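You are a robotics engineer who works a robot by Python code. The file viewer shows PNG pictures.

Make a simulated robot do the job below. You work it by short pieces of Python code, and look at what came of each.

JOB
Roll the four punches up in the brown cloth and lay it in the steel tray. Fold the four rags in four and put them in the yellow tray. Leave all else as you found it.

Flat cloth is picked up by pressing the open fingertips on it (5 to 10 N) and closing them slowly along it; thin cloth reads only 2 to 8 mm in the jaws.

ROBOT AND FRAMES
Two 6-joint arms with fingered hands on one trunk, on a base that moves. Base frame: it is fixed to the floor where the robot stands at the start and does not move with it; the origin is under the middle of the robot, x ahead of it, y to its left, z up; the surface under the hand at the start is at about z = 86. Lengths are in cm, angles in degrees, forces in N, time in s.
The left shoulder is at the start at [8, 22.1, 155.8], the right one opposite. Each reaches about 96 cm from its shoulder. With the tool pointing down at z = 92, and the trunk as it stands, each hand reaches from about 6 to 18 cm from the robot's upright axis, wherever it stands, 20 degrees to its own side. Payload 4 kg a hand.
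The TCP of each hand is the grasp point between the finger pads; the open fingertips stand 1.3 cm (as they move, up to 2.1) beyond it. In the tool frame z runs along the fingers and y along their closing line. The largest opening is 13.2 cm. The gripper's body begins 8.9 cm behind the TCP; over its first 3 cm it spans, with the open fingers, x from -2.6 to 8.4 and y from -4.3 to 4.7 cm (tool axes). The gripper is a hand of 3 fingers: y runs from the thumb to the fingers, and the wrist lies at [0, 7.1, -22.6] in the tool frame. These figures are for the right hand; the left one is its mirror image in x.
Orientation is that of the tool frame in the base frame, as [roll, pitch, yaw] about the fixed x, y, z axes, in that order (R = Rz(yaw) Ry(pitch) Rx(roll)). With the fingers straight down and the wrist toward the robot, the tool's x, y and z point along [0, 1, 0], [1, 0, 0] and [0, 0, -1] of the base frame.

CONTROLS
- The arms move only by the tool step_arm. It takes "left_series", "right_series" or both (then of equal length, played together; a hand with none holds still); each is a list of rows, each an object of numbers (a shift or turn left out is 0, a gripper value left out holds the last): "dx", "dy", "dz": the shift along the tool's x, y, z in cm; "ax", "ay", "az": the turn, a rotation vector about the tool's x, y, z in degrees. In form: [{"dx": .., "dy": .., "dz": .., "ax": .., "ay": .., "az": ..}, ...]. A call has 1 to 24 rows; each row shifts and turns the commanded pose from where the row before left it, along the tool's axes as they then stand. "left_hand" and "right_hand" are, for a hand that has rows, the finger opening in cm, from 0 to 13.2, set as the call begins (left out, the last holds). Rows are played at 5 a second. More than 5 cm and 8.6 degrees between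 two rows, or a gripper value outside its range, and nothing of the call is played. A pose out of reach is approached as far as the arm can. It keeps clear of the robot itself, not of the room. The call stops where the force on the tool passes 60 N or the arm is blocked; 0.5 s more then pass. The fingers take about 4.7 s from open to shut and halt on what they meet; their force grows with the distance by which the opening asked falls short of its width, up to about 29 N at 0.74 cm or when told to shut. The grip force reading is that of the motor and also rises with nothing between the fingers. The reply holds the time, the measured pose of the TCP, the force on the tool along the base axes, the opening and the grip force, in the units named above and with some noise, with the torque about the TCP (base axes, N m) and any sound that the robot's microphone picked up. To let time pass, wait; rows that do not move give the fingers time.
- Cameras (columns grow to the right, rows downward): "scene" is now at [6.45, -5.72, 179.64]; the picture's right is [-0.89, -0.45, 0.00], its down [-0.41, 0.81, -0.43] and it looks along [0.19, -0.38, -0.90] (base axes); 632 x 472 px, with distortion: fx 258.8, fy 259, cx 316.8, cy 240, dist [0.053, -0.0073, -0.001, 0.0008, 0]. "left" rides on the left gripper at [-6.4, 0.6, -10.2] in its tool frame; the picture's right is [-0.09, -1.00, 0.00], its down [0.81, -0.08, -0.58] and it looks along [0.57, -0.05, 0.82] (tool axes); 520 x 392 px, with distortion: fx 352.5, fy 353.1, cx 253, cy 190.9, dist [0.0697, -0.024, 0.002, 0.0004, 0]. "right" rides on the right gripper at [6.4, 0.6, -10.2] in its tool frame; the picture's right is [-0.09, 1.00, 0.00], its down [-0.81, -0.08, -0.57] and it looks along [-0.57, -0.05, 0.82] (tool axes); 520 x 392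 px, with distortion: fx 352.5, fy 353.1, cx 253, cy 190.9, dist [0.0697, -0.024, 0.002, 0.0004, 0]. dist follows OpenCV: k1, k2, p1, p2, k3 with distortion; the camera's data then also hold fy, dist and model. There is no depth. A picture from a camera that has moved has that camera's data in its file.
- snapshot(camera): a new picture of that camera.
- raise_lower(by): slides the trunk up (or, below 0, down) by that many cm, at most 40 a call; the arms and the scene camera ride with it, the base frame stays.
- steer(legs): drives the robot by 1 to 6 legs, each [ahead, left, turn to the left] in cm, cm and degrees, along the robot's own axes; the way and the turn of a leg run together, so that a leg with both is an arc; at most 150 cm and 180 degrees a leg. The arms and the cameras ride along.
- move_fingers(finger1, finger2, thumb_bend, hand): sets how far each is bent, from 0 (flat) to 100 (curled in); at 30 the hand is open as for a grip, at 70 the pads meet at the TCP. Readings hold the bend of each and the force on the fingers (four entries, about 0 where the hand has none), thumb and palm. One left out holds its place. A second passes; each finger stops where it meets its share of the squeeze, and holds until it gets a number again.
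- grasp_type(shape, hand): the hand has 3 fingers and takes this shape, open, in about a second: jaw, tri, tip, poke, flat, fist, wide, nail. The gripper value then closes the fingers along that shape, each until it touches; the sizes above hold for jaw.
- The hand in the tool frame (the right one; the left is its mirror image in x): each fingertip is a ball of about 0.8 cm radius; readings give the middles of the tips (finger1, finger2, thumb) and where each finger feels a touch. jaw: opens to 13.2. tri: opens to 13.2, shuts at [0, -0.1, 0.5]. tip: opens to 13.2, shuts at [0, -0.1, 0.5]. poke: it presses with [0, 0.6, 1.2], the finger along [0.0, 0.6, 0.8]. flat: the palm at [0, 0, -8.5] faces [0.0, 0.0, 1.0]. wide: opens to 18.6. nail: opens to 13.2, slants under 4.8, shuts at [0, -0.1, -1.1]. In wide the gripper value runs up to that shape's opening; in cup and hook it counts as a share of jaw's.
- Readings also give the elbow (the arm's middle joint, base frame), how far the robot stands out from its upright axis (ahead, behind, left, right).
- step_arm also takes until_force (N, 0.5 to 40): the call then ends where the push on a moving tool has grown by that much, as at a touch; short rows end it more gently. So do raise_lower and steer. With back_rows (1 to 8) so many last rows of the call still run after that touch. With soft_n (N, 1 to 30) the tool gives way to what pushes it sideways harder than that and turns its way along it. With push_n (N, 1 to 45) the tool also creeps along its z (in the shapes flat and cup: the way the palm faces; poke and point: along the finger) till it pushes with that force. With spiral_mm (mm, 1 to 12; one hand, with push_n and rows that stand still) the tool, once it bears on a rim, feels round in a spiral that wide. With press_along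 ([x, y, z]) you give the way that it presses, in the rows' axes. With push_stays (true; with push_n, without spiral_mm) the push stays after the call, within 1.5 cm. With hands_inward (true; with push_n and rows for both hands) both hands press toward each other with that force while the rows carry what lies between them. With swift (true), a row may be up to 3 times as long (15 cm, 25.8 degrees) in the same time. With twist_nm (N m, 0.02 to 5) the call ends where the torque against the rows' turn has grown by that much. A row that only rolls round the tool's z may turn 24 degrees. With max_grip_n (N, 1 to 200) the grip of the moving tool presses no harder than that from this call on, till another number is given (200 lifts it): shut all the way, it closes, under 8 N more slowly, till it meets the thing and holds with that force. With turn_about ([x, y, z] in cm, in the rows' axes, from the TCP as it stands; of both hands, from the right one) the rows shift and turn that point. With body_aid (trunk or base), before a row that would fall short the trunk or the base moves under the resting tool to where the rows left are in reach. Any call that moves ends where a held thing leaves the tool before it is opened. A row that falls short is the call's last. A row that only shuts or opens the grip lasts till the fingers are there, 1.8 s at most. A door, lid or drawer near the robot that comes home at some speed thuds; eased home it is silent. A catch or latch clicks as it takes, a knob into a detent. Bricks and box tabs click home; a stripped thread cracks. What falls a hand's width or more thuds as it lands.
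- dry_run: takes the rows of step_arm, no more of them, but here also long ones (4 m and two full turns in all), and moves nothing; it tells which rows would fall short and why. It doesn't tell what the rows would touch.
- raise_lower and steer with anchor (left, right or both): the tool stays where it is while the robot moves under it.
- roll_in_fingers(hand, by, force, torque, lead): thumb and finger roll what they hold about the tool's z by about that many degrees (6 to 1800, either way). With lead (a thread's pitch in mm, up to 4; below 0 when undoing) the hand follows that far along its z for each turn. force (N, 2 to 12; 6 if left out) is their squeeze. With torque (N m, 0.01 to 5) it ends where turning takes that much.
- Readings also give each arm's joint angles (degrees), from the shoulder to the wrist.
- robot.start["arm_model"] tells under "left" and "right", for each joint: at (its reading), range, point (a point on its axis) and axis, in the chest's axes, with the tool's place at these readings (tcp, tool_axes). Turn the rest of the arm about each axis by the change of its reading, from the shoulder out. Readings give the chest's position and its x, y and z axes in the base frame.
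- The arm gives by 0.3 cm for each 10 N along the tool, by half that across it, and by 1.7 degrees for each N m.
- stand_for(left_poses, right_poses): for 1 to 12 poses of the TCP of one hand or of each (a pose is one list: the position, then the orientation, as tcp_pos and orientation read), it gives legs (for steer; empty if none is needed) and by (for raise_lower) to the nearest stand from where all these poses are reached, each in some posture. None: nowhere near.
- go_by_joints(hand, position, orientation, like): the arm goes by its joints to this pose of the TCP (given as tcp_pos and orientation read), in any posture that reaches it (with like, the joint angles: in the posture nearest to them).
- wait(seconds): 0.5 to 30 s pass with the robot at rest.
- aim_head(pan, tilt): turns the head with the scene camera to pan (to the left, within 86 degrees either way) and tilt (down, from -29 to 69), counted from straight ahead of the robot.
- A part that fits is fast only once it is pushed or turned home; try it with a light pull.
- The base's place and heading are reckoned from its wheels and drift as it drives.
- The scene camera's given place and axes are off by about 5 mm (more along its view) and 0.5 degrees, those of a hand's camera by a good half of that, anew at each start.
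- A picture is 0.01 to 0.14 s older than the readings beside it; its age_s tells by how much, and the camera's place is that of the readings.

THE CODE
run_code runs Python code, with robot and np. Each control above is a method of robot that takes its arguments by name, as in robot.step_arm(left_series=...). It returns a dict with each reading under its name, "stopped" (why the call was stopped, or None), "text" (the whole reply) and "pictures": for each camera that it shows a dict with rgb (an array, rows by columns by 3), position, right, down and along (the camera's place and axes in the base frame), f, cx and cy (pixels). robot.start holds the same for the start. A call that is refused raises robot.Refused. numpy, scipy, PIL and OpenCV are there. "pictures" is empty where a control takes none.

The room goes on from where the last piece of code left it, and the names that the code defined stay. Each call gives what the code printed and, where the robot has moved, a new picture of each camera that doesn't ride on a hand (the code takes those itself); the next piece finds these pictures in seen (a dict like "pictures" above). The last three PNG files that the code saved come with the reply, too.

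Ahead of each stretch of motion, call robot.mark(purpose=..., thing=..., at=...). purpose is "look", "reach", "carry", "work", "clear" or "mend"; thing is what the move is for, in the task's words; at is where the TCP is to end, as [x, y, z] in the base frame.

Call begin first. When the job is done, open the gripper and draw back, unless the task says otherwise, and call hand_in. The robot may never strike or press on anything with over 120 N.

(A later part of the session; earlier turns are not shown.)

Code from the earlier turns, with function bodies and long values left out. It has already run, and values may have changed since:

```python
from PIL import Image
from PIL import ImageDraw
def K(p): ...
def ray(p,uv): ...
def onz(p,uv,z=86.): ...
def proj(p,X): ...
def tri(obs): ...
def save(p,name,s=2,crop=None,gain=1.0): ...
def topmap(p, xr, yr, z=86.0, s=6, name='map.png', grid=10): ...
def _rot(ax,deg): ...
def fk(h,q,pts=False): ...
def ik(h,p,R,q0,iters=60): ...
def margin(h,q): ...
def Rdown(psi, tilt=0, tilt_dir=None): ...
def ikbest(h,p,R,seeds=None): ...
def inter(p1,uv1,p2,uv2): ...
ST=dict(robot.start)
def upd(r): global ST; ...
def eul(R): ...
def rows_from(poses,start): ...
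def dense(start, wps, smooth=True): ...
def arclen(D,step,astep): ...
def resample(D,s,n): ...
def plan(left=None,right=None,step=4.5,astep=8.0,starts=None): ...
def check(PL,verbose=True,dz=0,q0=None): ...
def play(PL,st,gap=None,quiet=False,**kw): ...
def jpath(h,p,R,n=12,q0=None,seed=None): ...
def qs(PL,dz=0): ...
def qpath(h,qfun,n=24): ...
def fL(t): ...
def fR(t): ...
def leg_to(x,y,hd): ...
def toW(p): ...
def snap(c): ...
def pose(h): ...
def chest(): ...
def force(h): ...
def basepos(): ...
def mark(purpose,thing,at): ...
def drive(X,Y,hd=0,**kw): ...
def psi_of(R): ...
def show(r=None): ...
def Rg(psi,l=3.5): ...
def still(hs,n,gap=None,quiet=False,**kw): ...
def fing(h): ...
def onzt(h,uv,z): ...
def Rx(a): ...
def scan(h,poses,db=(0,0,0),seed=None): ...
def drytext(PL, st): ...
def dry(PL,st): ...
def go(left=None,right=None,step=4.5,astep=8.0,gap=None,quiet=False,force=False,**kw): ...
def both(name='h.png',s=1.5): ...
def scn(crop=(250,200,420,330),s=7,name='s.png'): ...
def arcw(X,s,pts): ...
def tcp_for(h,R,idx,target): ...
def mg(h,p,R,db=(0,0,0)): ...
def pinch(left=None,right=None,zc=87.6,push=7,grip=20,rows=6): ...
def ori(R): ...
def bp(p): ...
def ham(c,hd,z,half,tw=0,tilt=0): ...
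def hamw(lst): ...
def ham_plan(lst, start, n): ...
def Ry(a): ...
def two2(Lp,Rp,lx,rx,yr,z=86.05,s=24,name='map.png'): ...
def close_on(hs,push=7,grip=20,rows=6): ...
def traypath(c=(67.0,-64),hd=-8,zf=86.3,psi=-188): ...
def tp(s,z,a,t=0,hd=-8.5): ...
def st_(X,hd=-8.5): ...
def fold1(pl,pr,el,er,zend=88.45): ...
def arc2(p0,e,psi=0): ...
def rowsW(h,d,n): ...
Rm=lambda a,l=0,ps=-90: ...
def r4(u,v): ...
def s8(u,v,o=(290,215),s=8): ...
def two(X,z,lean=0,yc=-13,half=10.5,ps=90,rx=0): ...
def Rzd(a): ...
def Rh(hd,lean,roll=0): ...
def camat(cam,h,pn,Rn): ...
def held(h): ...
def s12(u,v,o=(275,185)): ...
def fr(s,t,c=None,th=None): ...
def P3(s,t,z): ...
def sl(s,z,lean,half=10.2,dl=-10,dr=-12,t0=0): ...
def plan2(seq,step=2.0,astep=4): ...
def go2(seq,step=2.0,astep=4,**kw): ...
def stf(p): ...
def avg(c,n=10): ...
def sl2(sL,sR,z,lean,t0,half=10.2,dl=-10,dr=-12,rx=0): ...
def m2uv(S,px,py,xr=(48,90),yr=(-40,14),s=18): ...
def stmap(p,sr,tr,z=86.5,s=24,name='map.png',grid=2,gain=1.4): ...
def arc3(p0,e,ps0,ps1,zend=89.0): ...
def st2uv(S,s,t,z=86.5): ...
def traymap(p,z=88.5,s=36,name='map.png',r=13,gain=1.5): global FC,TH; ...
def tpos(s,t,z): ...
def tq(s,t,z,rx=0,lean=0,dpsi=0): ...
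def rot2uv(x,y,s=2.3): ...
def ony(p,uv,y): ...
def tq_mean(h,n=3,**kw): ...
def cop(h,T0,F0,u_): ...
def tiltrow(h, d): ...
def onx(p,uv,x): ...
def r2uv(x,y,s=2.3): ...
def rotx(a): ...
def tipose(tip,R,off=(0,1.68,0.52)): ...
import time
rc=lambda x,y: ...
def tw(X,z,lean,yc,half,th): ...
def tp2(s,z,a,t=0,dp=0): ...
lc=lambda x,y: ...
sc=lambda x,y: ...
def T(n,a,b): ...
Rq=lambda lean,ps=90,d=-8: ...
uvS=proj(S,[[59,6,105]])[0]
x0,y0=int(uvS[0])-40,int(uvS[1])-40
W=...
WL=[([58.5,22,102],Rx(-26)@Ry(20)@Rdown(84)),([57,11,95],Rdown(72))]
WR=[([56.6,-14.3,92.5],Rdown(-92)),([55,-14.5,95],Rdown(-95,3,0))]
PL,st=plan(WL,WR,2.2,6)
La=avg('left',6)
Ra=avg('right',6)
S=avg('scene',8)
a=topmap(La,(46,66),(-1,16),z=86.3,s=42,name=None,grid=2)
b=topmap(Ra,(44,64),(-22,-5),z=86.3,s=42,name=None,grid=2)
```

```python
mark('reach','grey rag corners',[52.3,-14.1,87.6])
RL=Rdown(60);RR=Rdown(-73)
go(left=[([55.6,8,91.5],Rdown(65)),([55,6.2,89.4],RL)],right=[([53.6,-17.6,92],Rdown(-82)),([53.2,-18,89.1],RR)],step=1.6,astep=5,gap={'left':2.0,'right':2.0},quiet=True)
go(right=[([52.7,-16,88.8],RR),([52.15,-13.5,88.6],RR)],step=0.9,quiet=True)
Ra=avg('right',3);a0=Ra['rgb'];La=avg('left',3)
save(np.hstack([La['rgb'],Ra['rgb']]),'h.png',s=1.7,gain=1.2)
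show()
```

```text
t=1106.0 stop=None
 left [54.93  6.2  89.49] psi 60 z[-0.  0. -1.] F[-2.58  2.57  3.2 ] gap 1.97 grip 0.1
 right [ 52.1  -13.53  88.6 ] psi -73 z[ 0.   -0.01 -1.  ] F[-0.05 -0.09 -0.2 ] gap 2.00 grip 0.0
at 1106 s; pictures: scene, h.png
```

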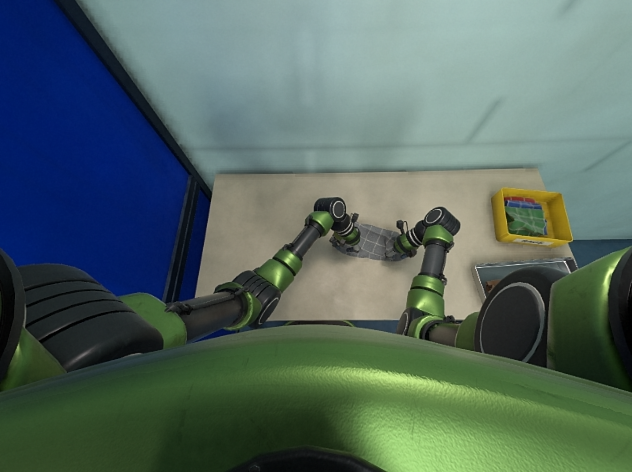

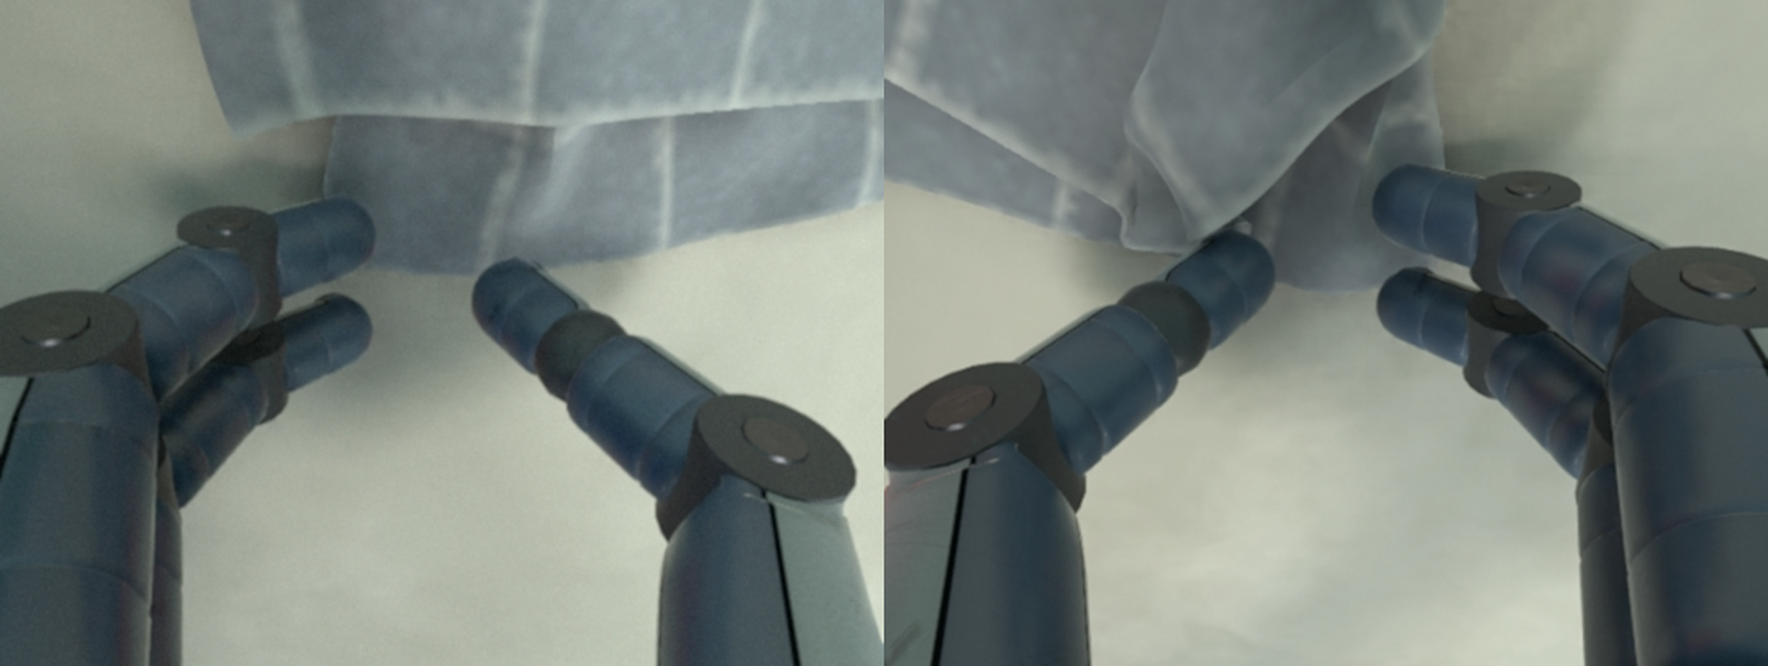

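```python
a=topmap(La,(48,62),(1,13),z=86.25,s=60,name=None,grid=2);b=topmap(Ra,(46,60),(-20,-8),z=86.25,s=60,name=None,grid=2)
def dots(im,xr,yr,s,c,ps,g):
    d=ImageDraw.Draw(im);R=Rdown(ps)
    for o in ([1.2,g,0],[-1.2,g,0],[0,-g,0]):
        q=np.array([c[0],c[1],0])+R@o;x,y=(yr[1]-q[1])*s,(xr[1]-q[0])*s;d.ellipse([x-8,y-8,x+8,y+8],outline=(255,0,0),width=3)
dots(a,(48,62),(1,13),60,(55.0,6.1),60,1.8);dots(b,(46,60),(-20,-8),60,(52.45,-14.0),-73,1.8)
Image.fromarray(np.hstack([np.array(a),np.array(b)])).save('m2.png')
```

```text
at 1106 s; pictures: m2.png
```

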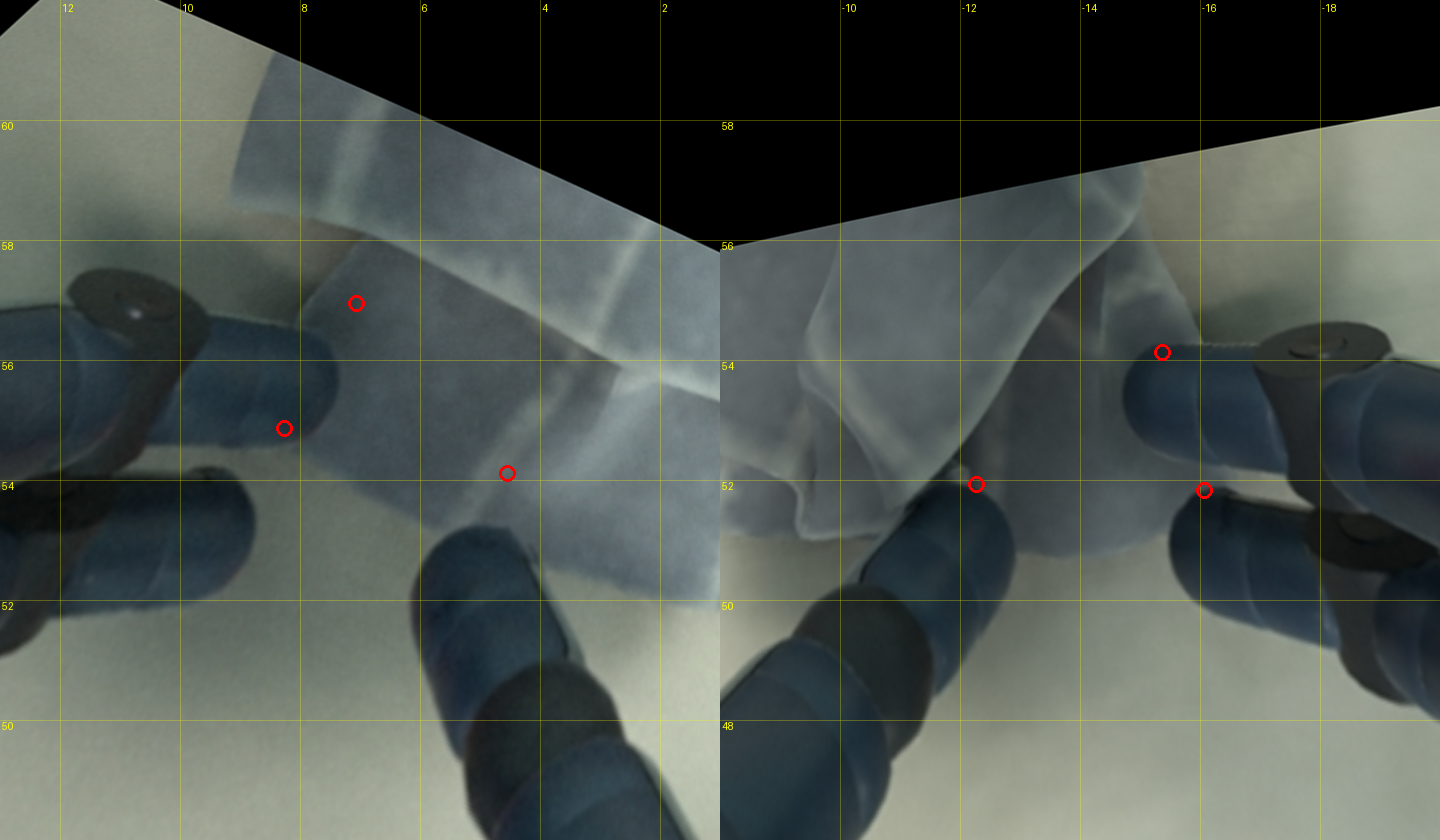

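```python
go(left=[([55,6.1,88.6],RL)],right=[([52.5,-14.2,88.4],RR)],step=0.4,gap={'right':1.45},quiet=True)
pinch(left=([55.0,6.1],RL),right=([52.5,-14.2],RR))
print(held('left'),held('right'))
mark('work','grey rag',[54,-4.5,93])
go2([(([55,5.9,90],Rdown(65)),([52.6,-13.9,90],Rdown(-78))),(([55,5.4,93],Rdown(74)),([53,-13.4,93],Rdown(-86)))],1.3,4)
print(held('left'),held('right'))
La=avg('left',3);Ra=avg('right',3);save(np.hstack([La['rgb'],Ra['rgb']]),'h.png',s=1.7,gain=1.15)
```

```text
pressed {'left': (array([55.02,  6.09, 87.51]), array([-0.46,  0.83,  9.8 ])), 'right': (array([ 52.47, -14.19,  87.49]), array([0.73, 0.28, 6.8 ]))}
t=1114.2 stop=None
 left [55.06  5.96 87.38] psi 60 z[ 0. -0. -1.] F[-0.87 -2.6   5.1 ] gap 0.00 grip 19.7
 right [ 52.46 -14.09  87.47] psi -73 z[-0.  0. -1.] F[0.54 2.22 4.1 ] gap 0.00 grip 19.6
0.99 1.15
t=1115.9 stop=None
 left [54.92  5.52 92.72] psi 74 z[-0.    0.01 -1.  ] F[ 1.55 -0.29 -1.3 ] gap 0.00 grip 19.8
 right [ 52.97 -13.43  92.81] psi -86 z[-0. -0. -1.] F[ 0.21 -0.23 -0.3 ] gap 0.00 grip 19.6
0.85 1.22
at 1116 s; pictures: scene, h.png
```

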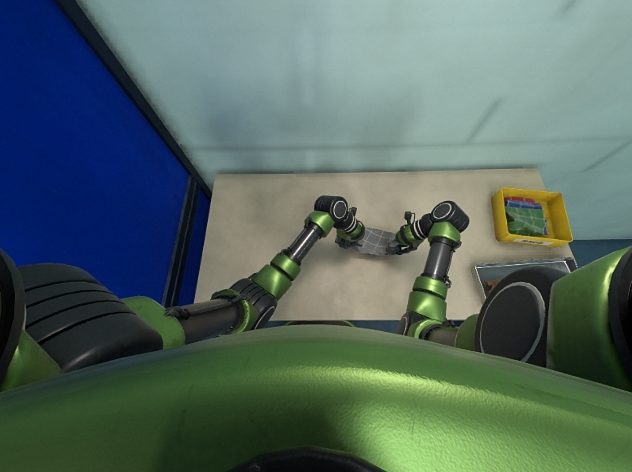

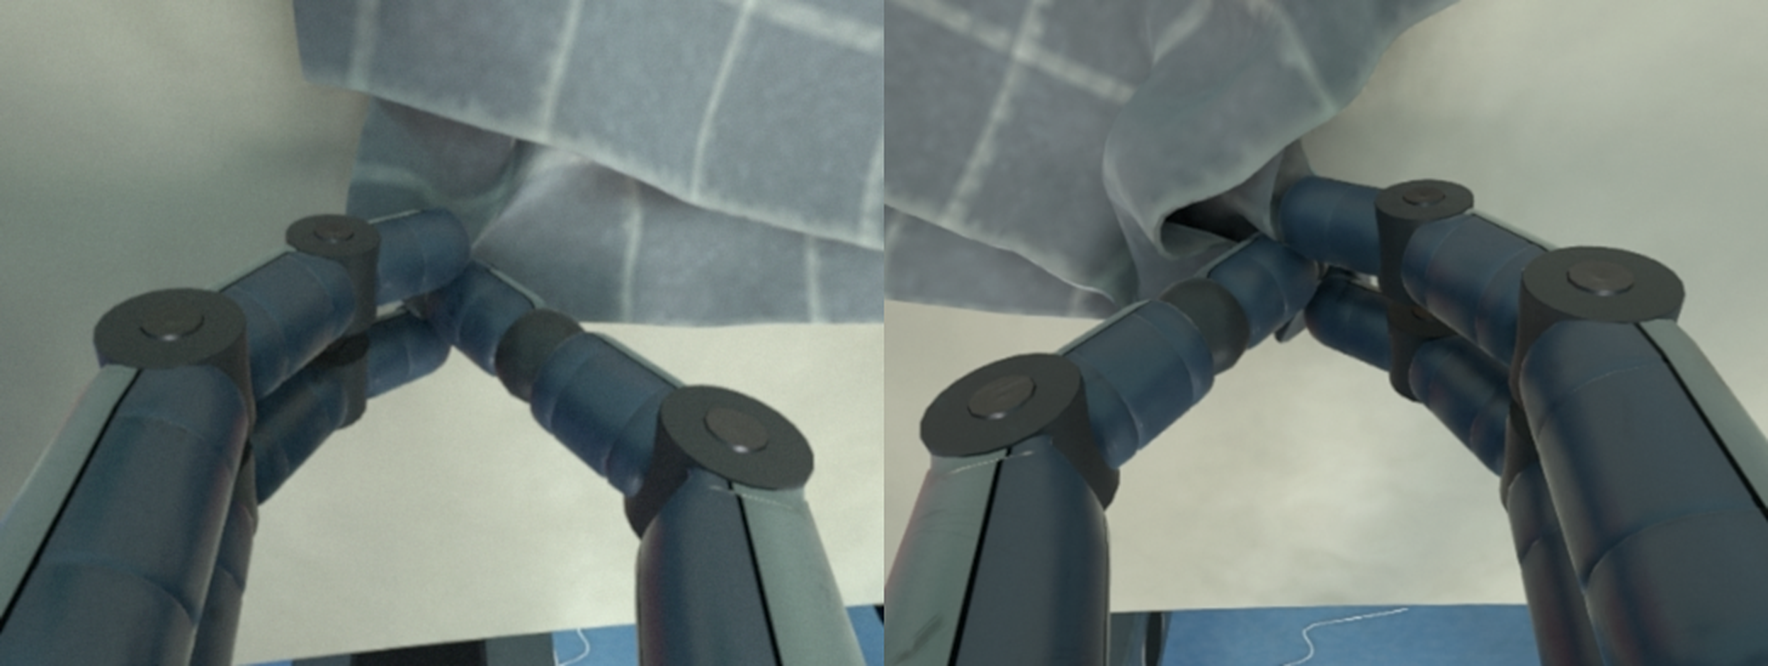

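```python
H=9.4
mark('work','grey rag',[57,-2,114.5])
seq=[tw(55,98,6,-3.7,H,-4),tw(56.5,106,15,-3,H,-2),tw(57,114.5,25,-2,H,0)]
PL,st=plan2(seq,2.0,4);print(drytext(PL,st));check(PL)
go2(seq,2.0,4)
print(held('left'),held('right'))
time.sleep(1.5)
La=avg('left',4);Ra=avg('right',4);S=avg('scene',10);save(np.hstack([La['rgb'],Ra['rgb']]),'h.png',s=1.7,gain=1.15)
uvS=proj(S,[[60,-2,103]])[0];x0,y0=int(uvS[0])-55,int(uvS[1])-55
save(S,'s.png',s=9,crop=(x0,y0,x0+110,y0+110),gain=1.3)
```

```text
every row is in reach
left rows 12 min margin 26 err 0.00 maxjump 4 end q [-40.   3.   0. 121.  17. -81. 125.]
right rows 12 min margin 3 err 0.00 maxjump 3 end q [  24.   -5.    0.  131.   51. -112.   83.]
t=1119.4 stop=None
 left [ 56.9    7.5  114.52] psi 90 z[ 0.42 -0.   -0.91] F[ 0.21  0.8  -2.3 ] gap 0.00 grip 19.7
 right [ 57.07 -11.37 114.52] psi -90 z[ 0.42  0.   -0.91] F[ 0.01 -0.81 -1.1 ] gap 0.00 grip 20.7
0.84 1.22
at 1122 s; pictures: scene, h.png, s.png
```

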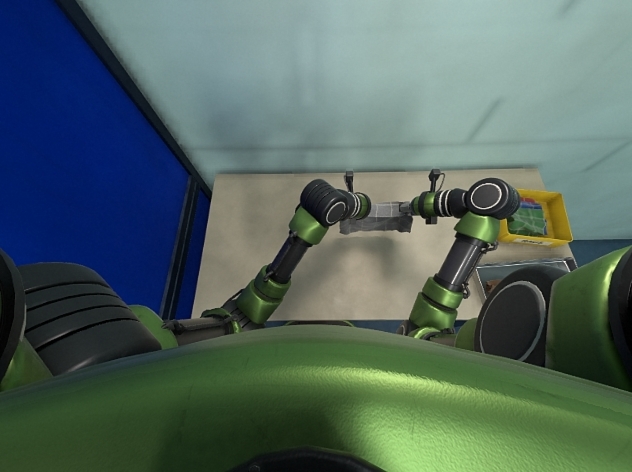

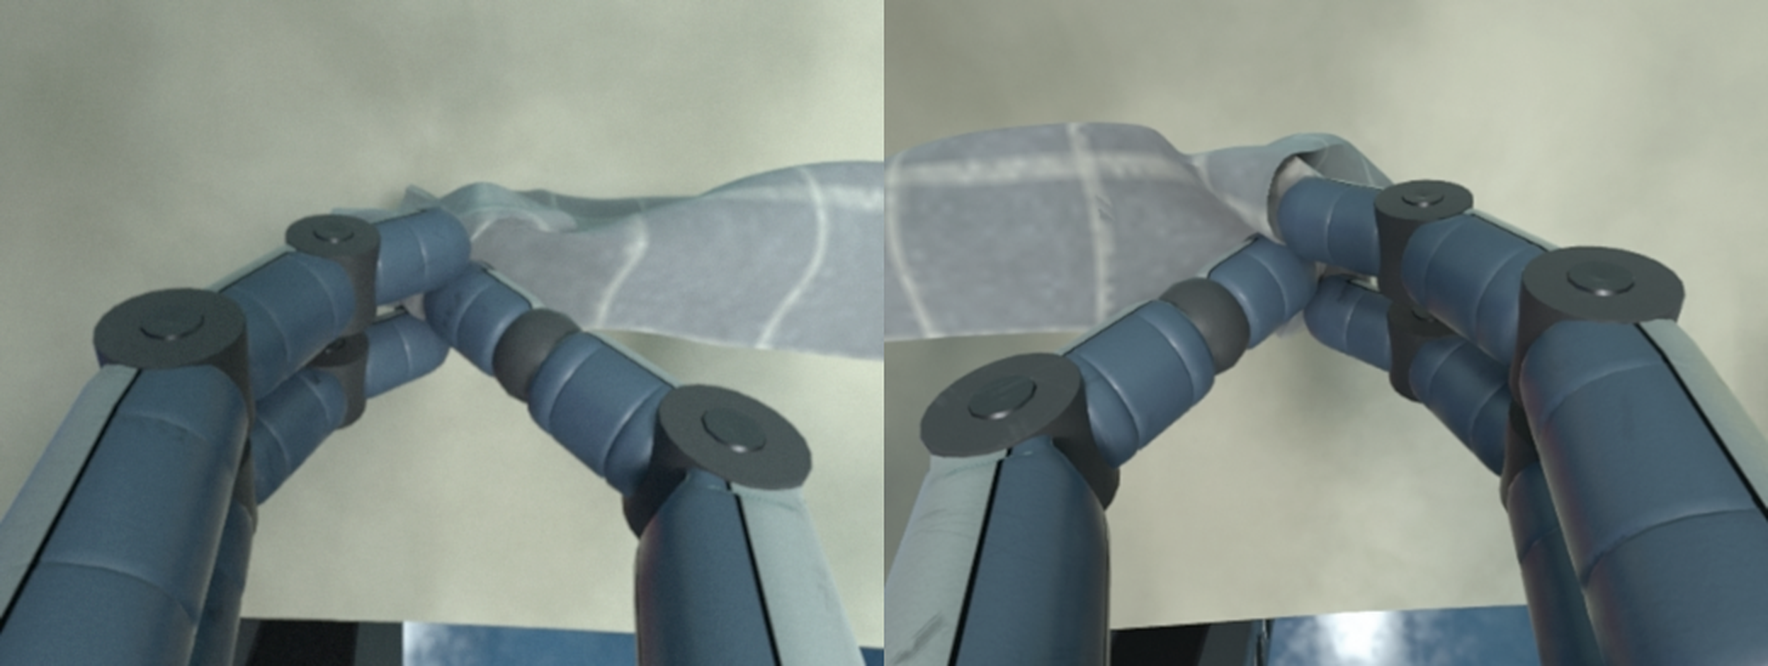

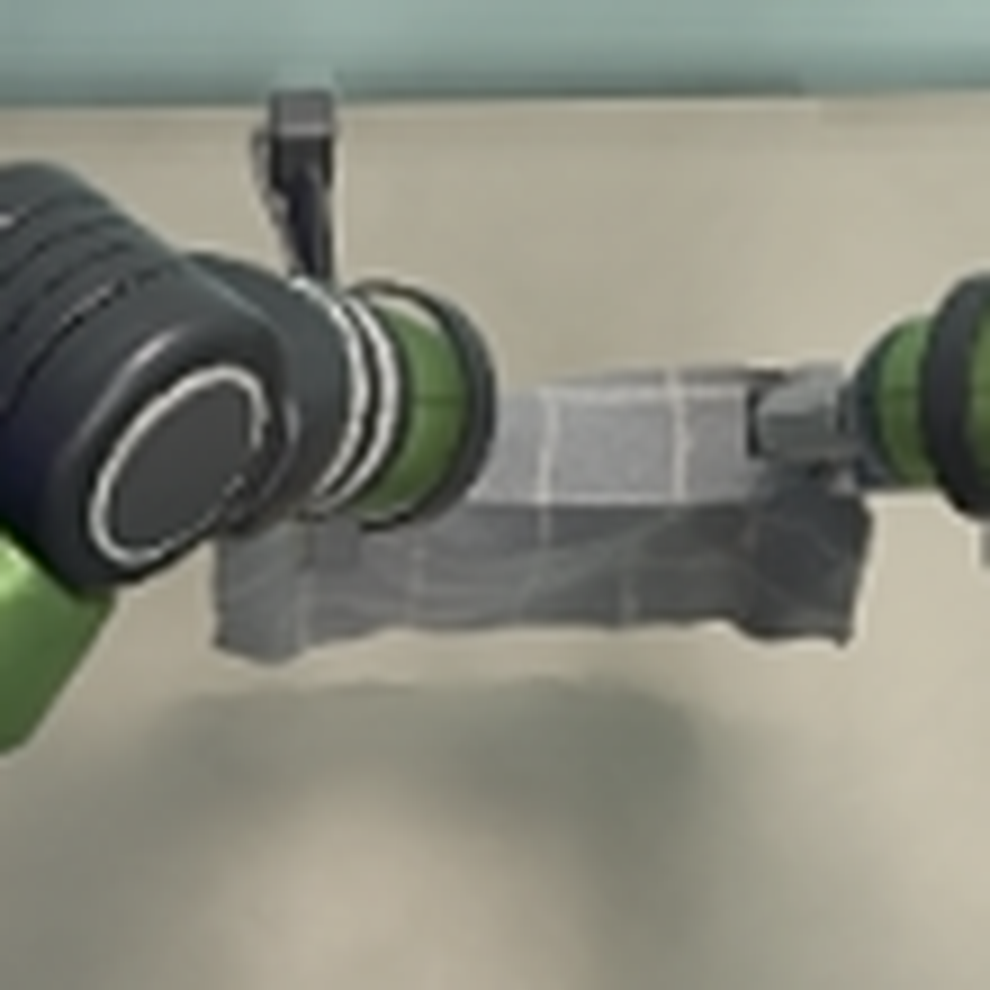

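```python
mark('work','grey rag',[57,-2,114.5])
r=drive(9.9,-12,0,anchor='both')
show();print(held('left'),held('right'))
S=avg('scene',8)
uvS=proj(S,[[60,-2,103]])[0];x0,y0=int(uvS[0])-55,int(uvS[1])-55
save(S,'s.png',s=9,crop=(x0,y0,x0+110,y0+110),gain=1.3)
```

```text
base [ 10.13 -11.97   0.1 ] None
t=1128.5 stop=None
 left [ 56.53   7.82 114.51] psi 90 z[ 0.42 -0.   -0.91] F[ 0.97  0.72 -2.2 ] gap 0.00 grip 20.0
 right [ 56.69 -10.96 114.54] psi -90 z[ 0.42  0.   -0.91] F[ 0.41 -0.91 -0.8 ] gap 0.00 grip 19.9
0.84 0.98
at 1129 s; pictures: scene, s.png
```

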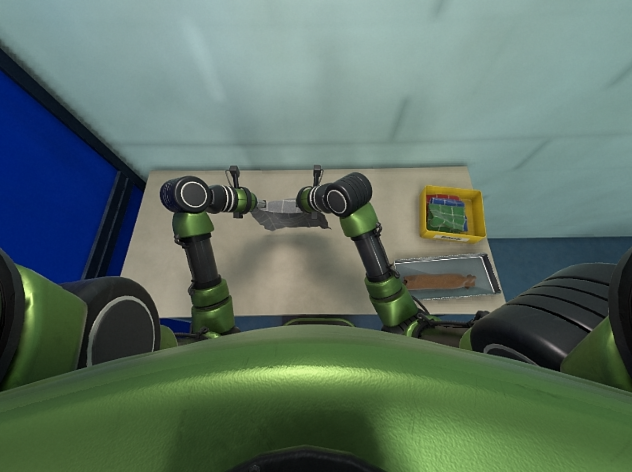

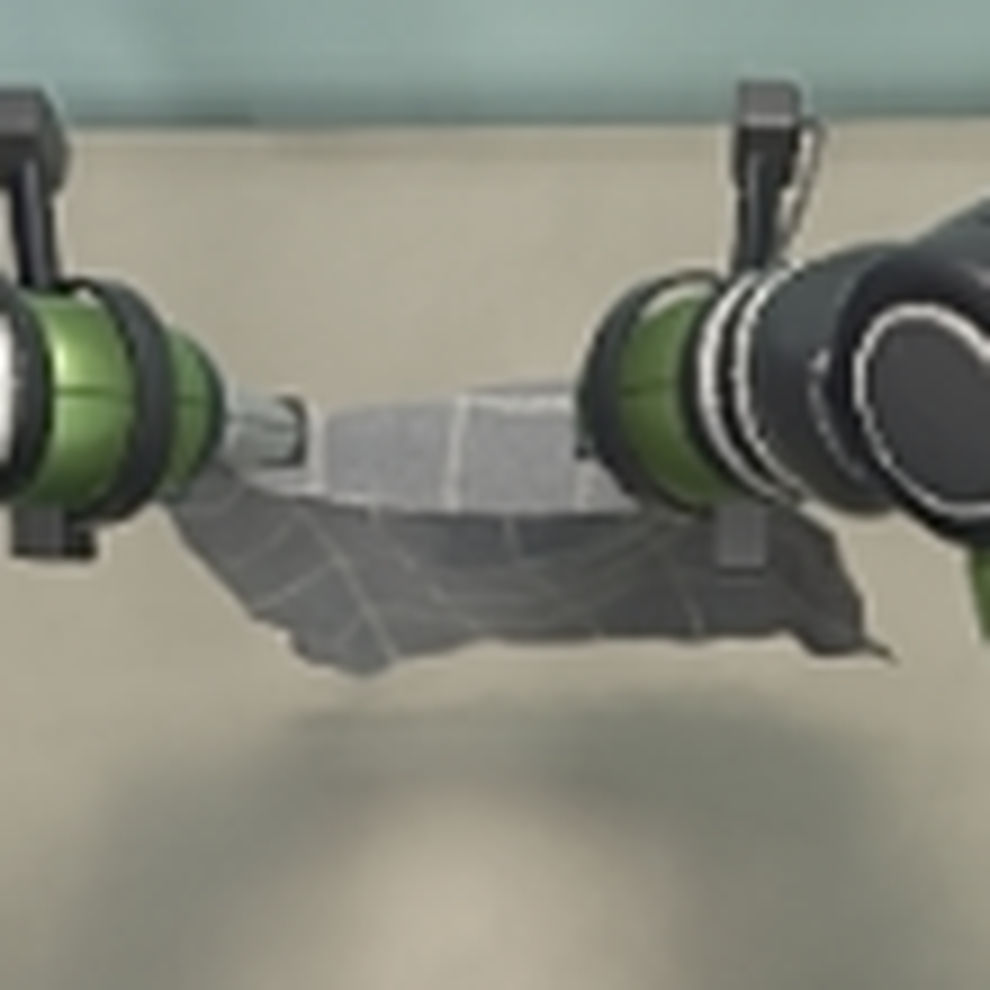

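```python
S=avg('scene',6);La=avg('left',4);Ra=avg('right',4)
save(S,'s.png',2,gain=1.3)
save(np.rot90(La['rgb'],1),'l.png',2.0,gain=1.3);save(np.rot90(Ra['rgb'],-1),'r.png',2.0,gain=1.3)
print(pose('left'),pose('right'),held('left'),held('right'))
print(S['position'],S['along'],basepos())
```

```text
(array([ 56.53,   7.82, 114.51]), array([[-0.91, -0.  ,  0.42],
       [-0.  ,  1.  , -0.  ],
       [-0.42, -0.  , -0.91]])) (array([ 56.69, -10.96, 114.54]), array([[ 0.91,  0.  ,  0.42],
       [ 0.  , -1.  ,  0.  ],
       [ 0.42, -0.  , -0.91]])) 0.84 0.98
[ 19.07 -11.78 179.42] [ 0.37  0.   -0.93] [ 10.13 -11.97   0.1 ]
at 1132 s; pictures: s.png, l.png, r.png
```

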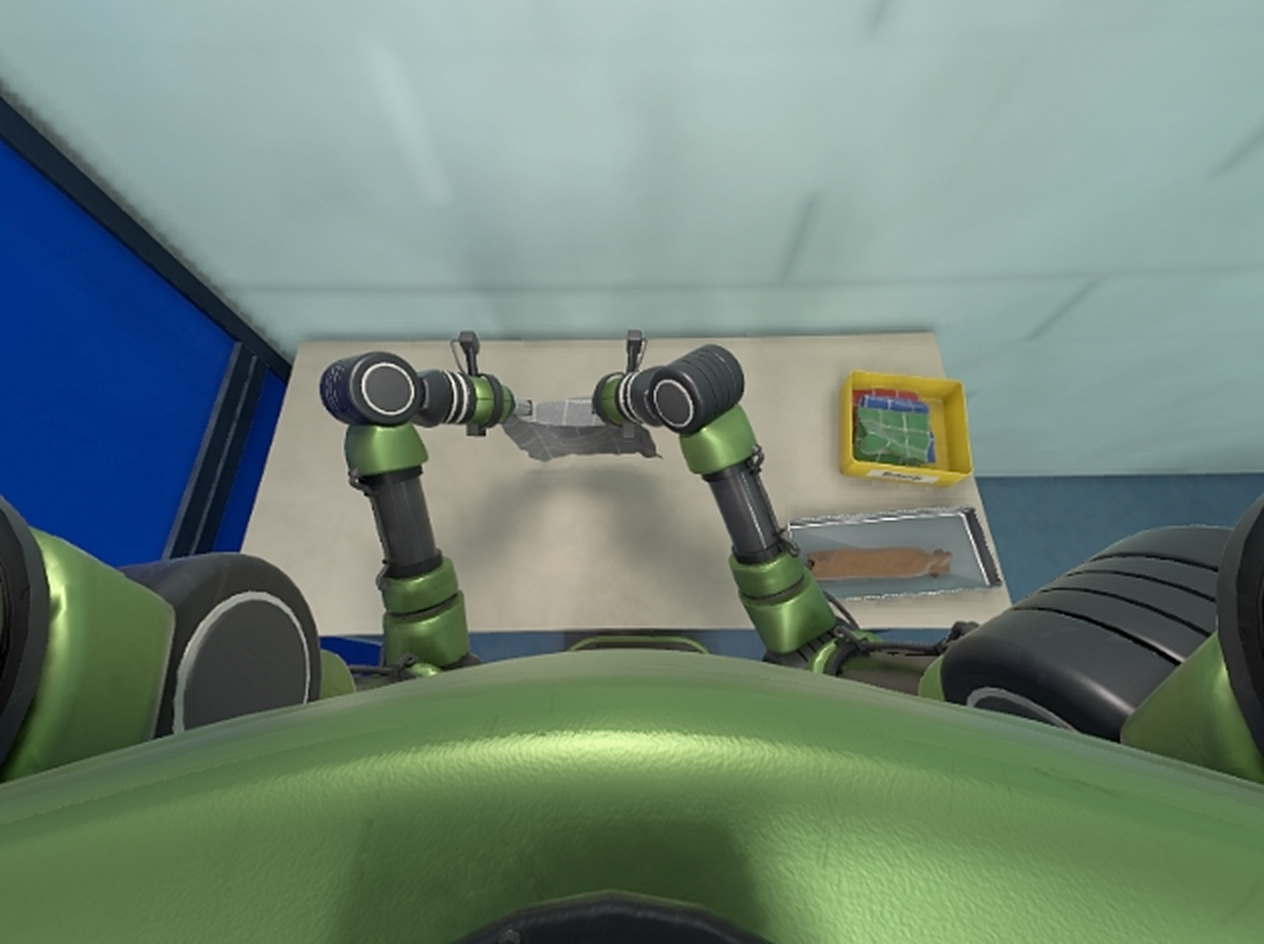

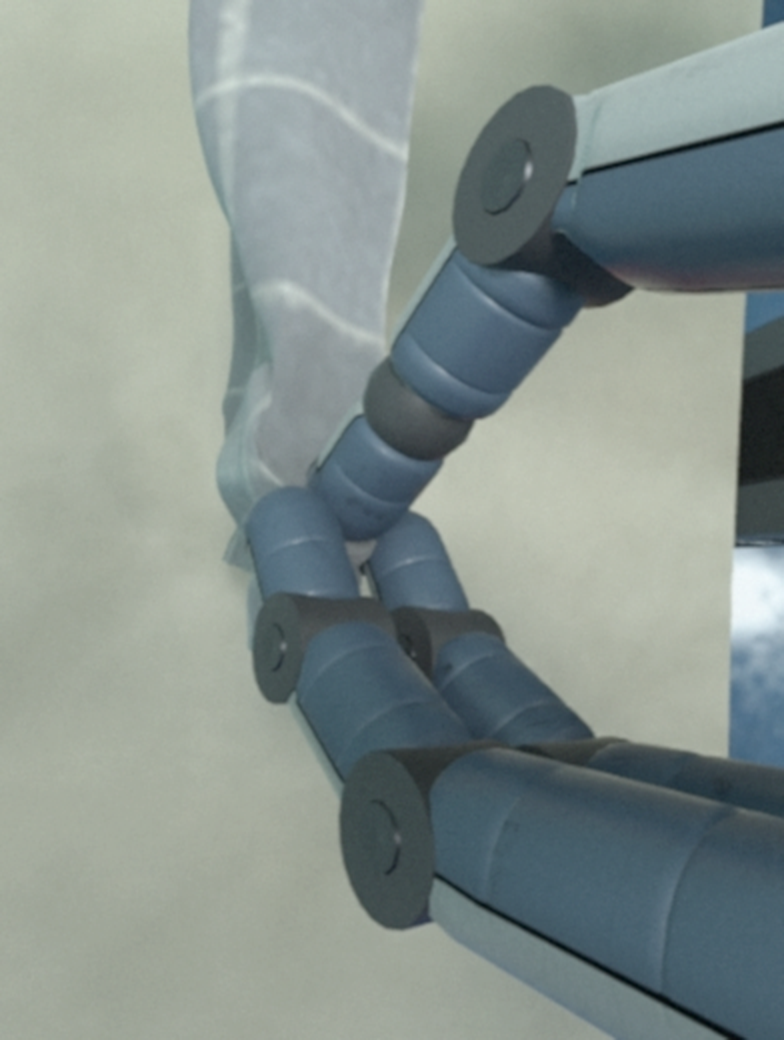

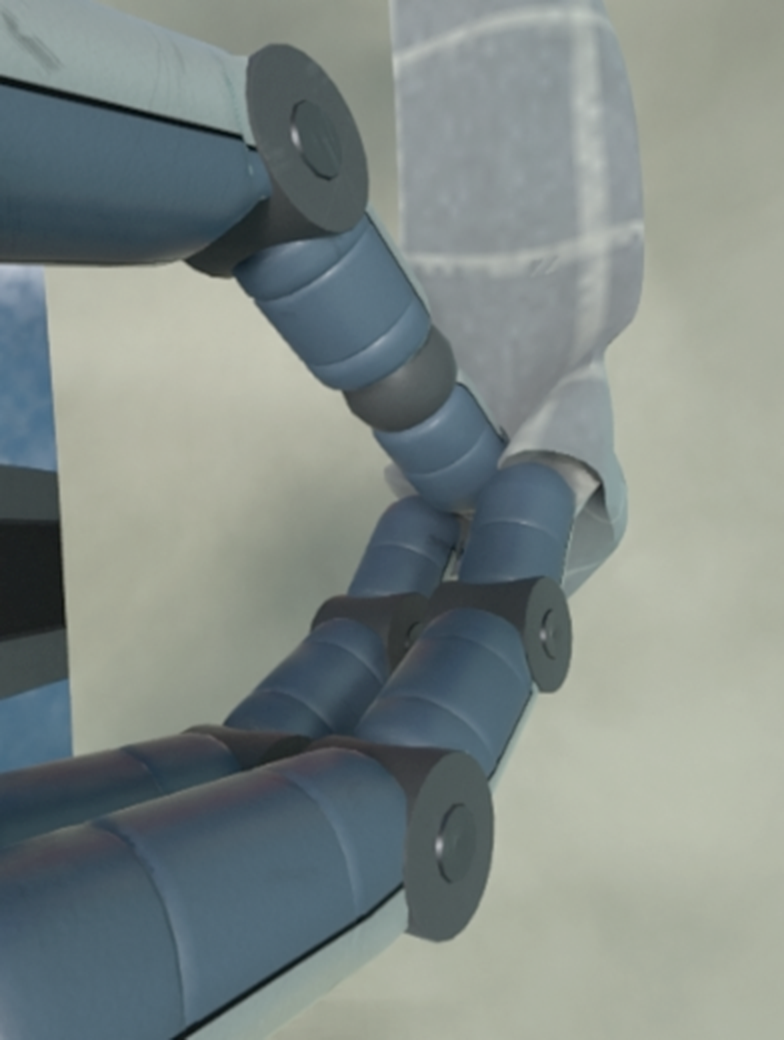

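```python
S=avg('scene',12)
save(S,'s.png',10,crop=(235,185,345,245),gain=1.2)
for uv in [(264,229),(275,229.5),(329,228),(252,212),(325,215)]:
    print(uv,onz(S,uv,92.),onx(S,uv,60.))
```

```text
(264, 229) [58.51  7.91 92.  ] [60.    8.65 88.71]
(275, 229.5) [58.34  3.84 92.  ] [60.   4.5 88.3]
(329, 228) [ 59.06 -16.14  92.  ] [ 60.   -16.24  89.94]
(252, 212) [65.54 13.   92.  ] [ 60.    10.04 102.42]
(325, 215) [ 64.45 -14.69  92.  ] [ 60.   -14.4  100.57]
at 1135 s; pictures: s.png
```

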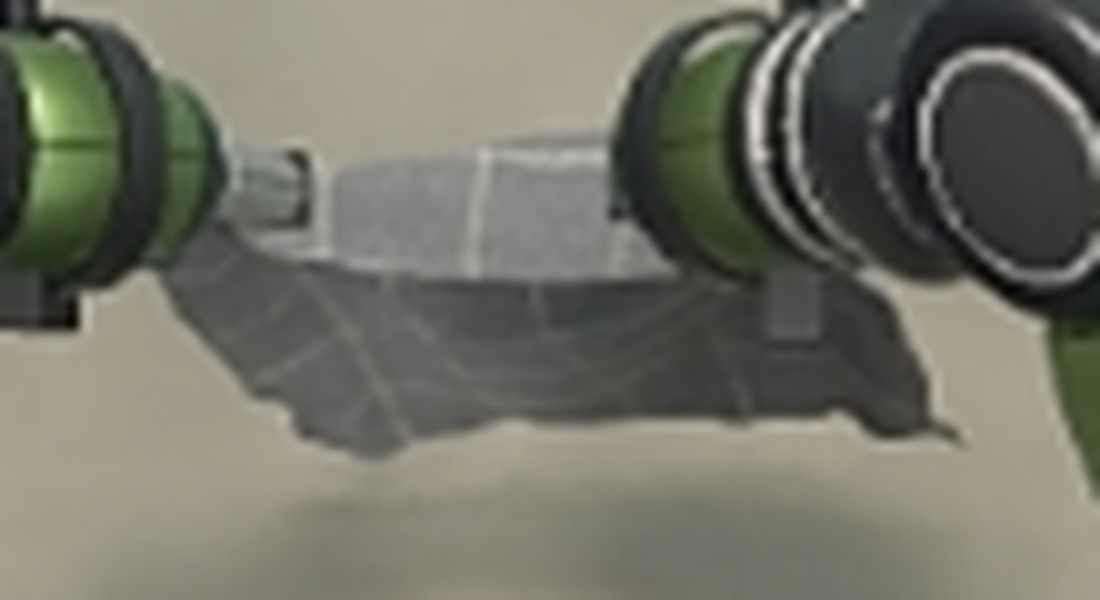

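```python
H=9.4
def seqA(yc,dx=1.5):
    return [tw(54.5+dx,112.6,24,yc,H,0),tw(55.7+dx,109.7,19,yc,H,0),tw(60.5+dx,106.9,13,yc,H,0),tw(65.5+dx,103.9,8,yc,H,0),tw(69.5+dx,101,5,yc,H,0)]
def seqB(yc,dx=1.5):
    return [tw(71.6+dx,98.2,4,yc,H,0),tw(70.2+dx,96.2,0,yc,H,0),tw(67+dx,93.9,-3,yc,H,0),tw(64+dx,91.3,-4,yc,H,0),tw(61.8+dx,88.9,-3,yc,H,0)]
for yc in (-1.6,-4,-7):
    PL,st=plan2(seqA(yc)+seqB(yc),3.0,6)
    print(yc,len(PL['left']),drytext(PL,st)[:400])
print(ST['left_joint_angles'] if 'left_joint_angles' in ST else [k for k in ST])
```

```text
-1.6 13 every row is in reach
-4 14 every row is in reach
-7 15 every row is in reach
['stopped', 'text', 't', 'left_tcp_pos', 'left_orientation', 'left_contact_force', 'left_ft_torque', 'left_finger_gap', 'left_grip_force', 'left_shape', 'left_bend', 'left_finger forces', 'left_fingertips', 'left_joint angles', 'left_elbow', 'right_tcp_pos', 'right_orientation', 'right_contact_force', 'right_ft_torque', 'right_finger_gap', 'right_grip_force', 'right_shape', 'right_bend', 'right_finger forces', 'right_fingertips', 'right_joint angles', 'right_elbow', 'trunk travel left (down, up)', 'robot x, y, heading', 'stands out', 'chest position', 'chest axes', 'head pan, tilt', 'pictures', 'arm_model', 'taken', "left joints allow a turn about the tool's z of", "right joints allow a turn about the tool's z of", 'right_touch', 'stopped in row 6 (right hand)', 'left_mean force', 'right_mean force', 'stopped in row 11 (right hand)', 'stopped in row 3 (right hand)', 'stopped in row 7 (right hand)', 'stopped in row 5 (right hand)', 'stopped in row 4 (right hand)', 'left hand out of reach, approached as far as the arm can', 'left_touch', 'stopped in row 5 (left hand)', 'left_still pressing with', 'stopped in row 6 (left hand)', 'stopped in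 row 7 (left hand)', 'stopped in row 9 (right hand)', 'stopped in row 8 (right hand)']
at 1137 s; pictures: scene
```

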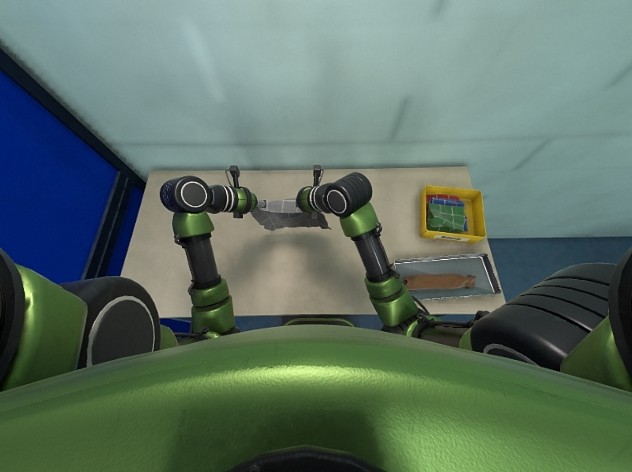

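```python
yc=-1.8
mark('work','grey rag',[71,yc-H,101])
go2([tw(56.6,112.4,23,yc,H,0),tw(57.4,109.7,19,yc,H,0),tw(62,106.9,13,yc,H,0),tw(67,103.9,8,yc,H,0),tw(71,101,5,yc,H,0)],step=1.6,astep=3)
time.sleep(1.0)
S=avg('scene',10);La=avg('left',3);Ra=avg('right',3)
topmap(S,(50,85),(-25,20),z=86.3,s=24,name='m.png',grid=5)
save(np.rot90(La['rgb'],1),'l.png',2.0,gain=1.3);save(np.rot90(Ra['rgb'],-1),'r.png',2.0,gain=1.3)
print(held('left'),held('right'))
```

```text
t=1141.5 stop=None
 left [ 71.05   7.6  100.99] psi 90 z[ 0.08  0.   -1.  ] F[ 1.87 -1.38 -2.8 ] gap 0.00 grip 20.1
 right [ 71.06 -11.24 100.98] psi -90 z[ 0.09  0.   -1.  ] F[ 0.38 -0.55  0.1 ] gap 0.00 grip 19.4
0.84 1.15
at 1142 s; pictures: scene, m.png, l.png, r.png
```

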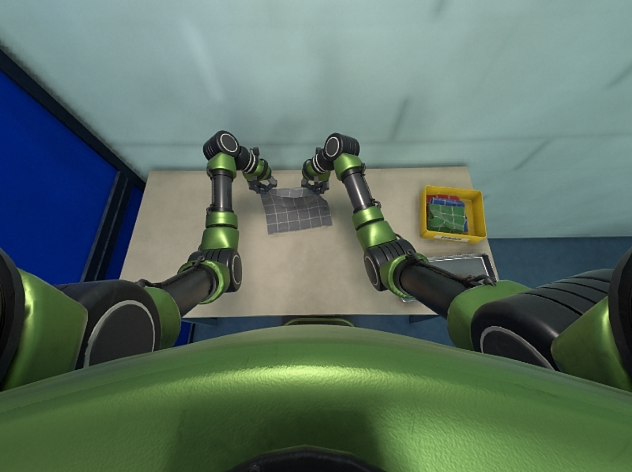

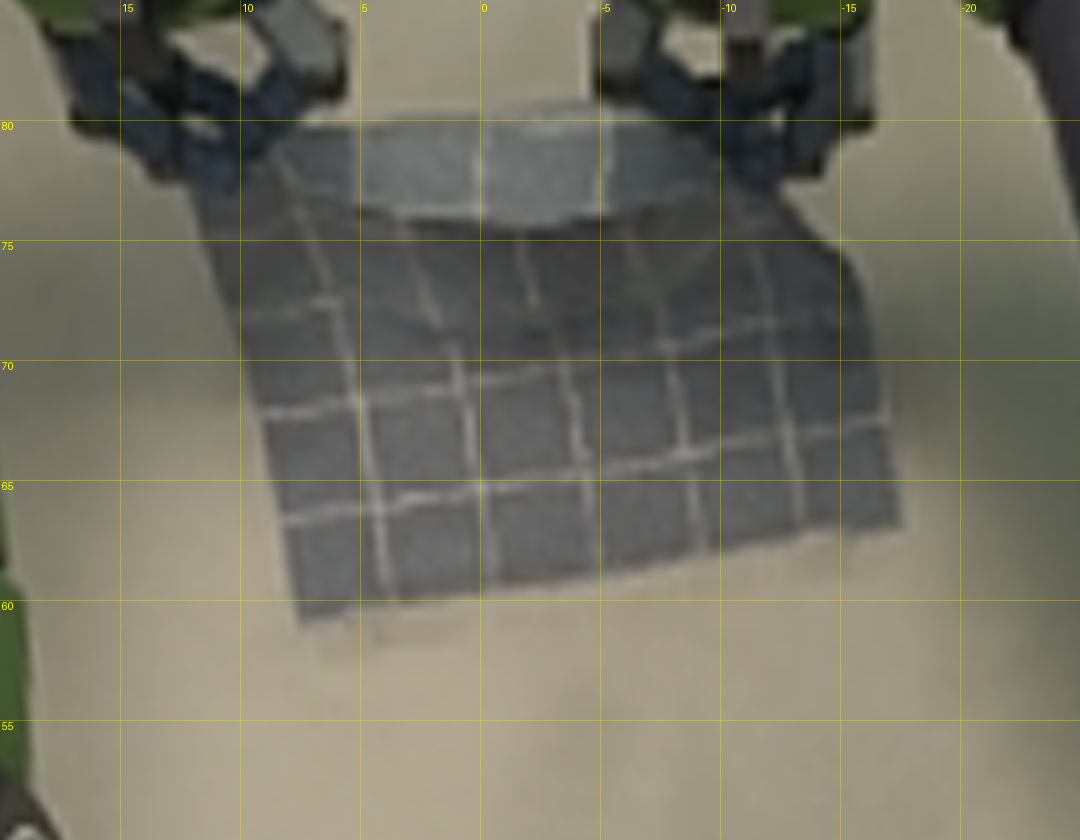

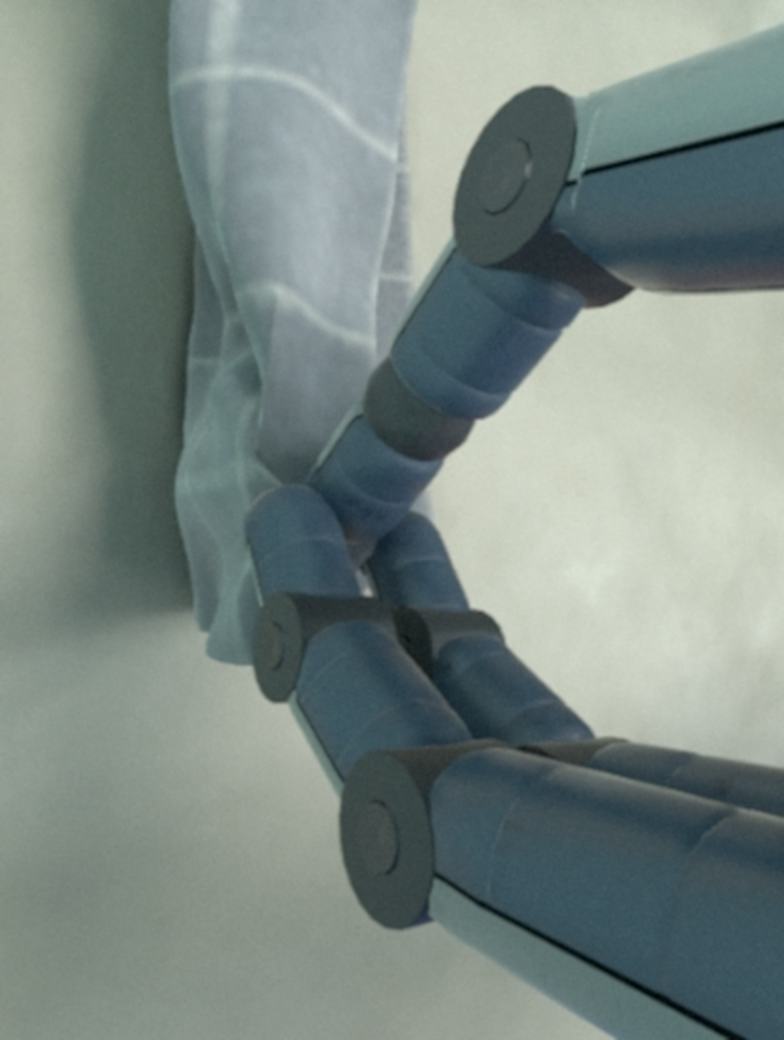

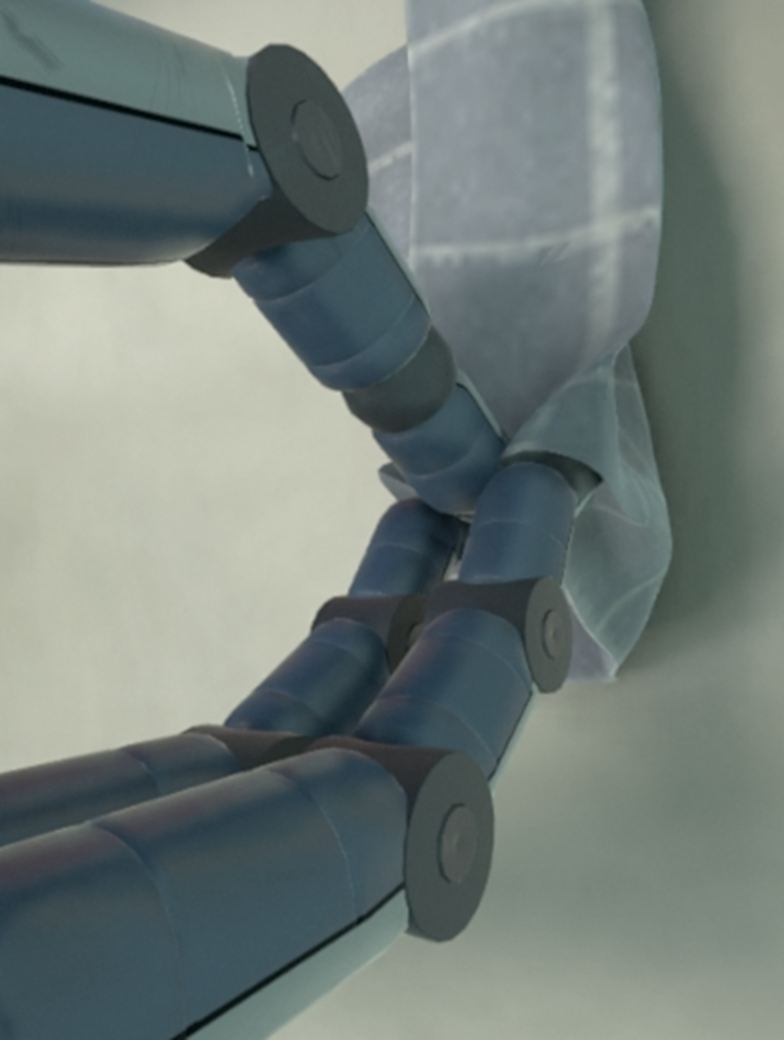

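```python
N0=np.array([61.0,-5.1]);TH0=9.1
def uvw(u,z,lean,v=0,th=TH0,half=9.4):
    a=np.radians(TH0);q=N0+u*np.array([np.cos(a),np.sin(a)])+v*np.array([-np.sin(a),np.cos(a)])
    return tw(q[0],z,lean,q[1],half,th)
seq=[uvw(11.6,98.2,4,0.9,5),uvw(10.2,96.2,0,0.3,8.5),uvw(7,93.9,-3,0.15),uvw(4.4,91.9,-5,0.15,half=9.5)]
mark('work','grey rag',seq[-1][1][0])
go2(seq,step=1.4,astep=3)
time.sleep(1.0)
S=avg('scene',10);La=avg('left',3);Ra=avg('right',3)
topmap(S,(50,85),(-25,20),z=86.3,s=24,name='m.png',grid=5)
save(np.rot90(La['rgb'],1),'l.png',2.0,gain=1.3);save(np.rot90(Ra['rgb'],-1),'r.png',2.0,gain=1.3)
print(held('left'),held('right'))
```

```text
t=1144.3 stop=None
 left [63.82  5.03 91.89] psi 99 z[-0.08 -0.02 -1.  ] F[ 3.13 -2.19 -2.3 ] gap 0.00 grip 19.7
 right [ 66.75 -13.66  91.93] psi -81 z[-0.09 -0.02 -1.  ] F[ 0.45 -0.02  0.4 ] gap 0.00 grip 19.8
0.84 1.15
at 1144 s; pictures: scene, m.png, l.png, r.png
```

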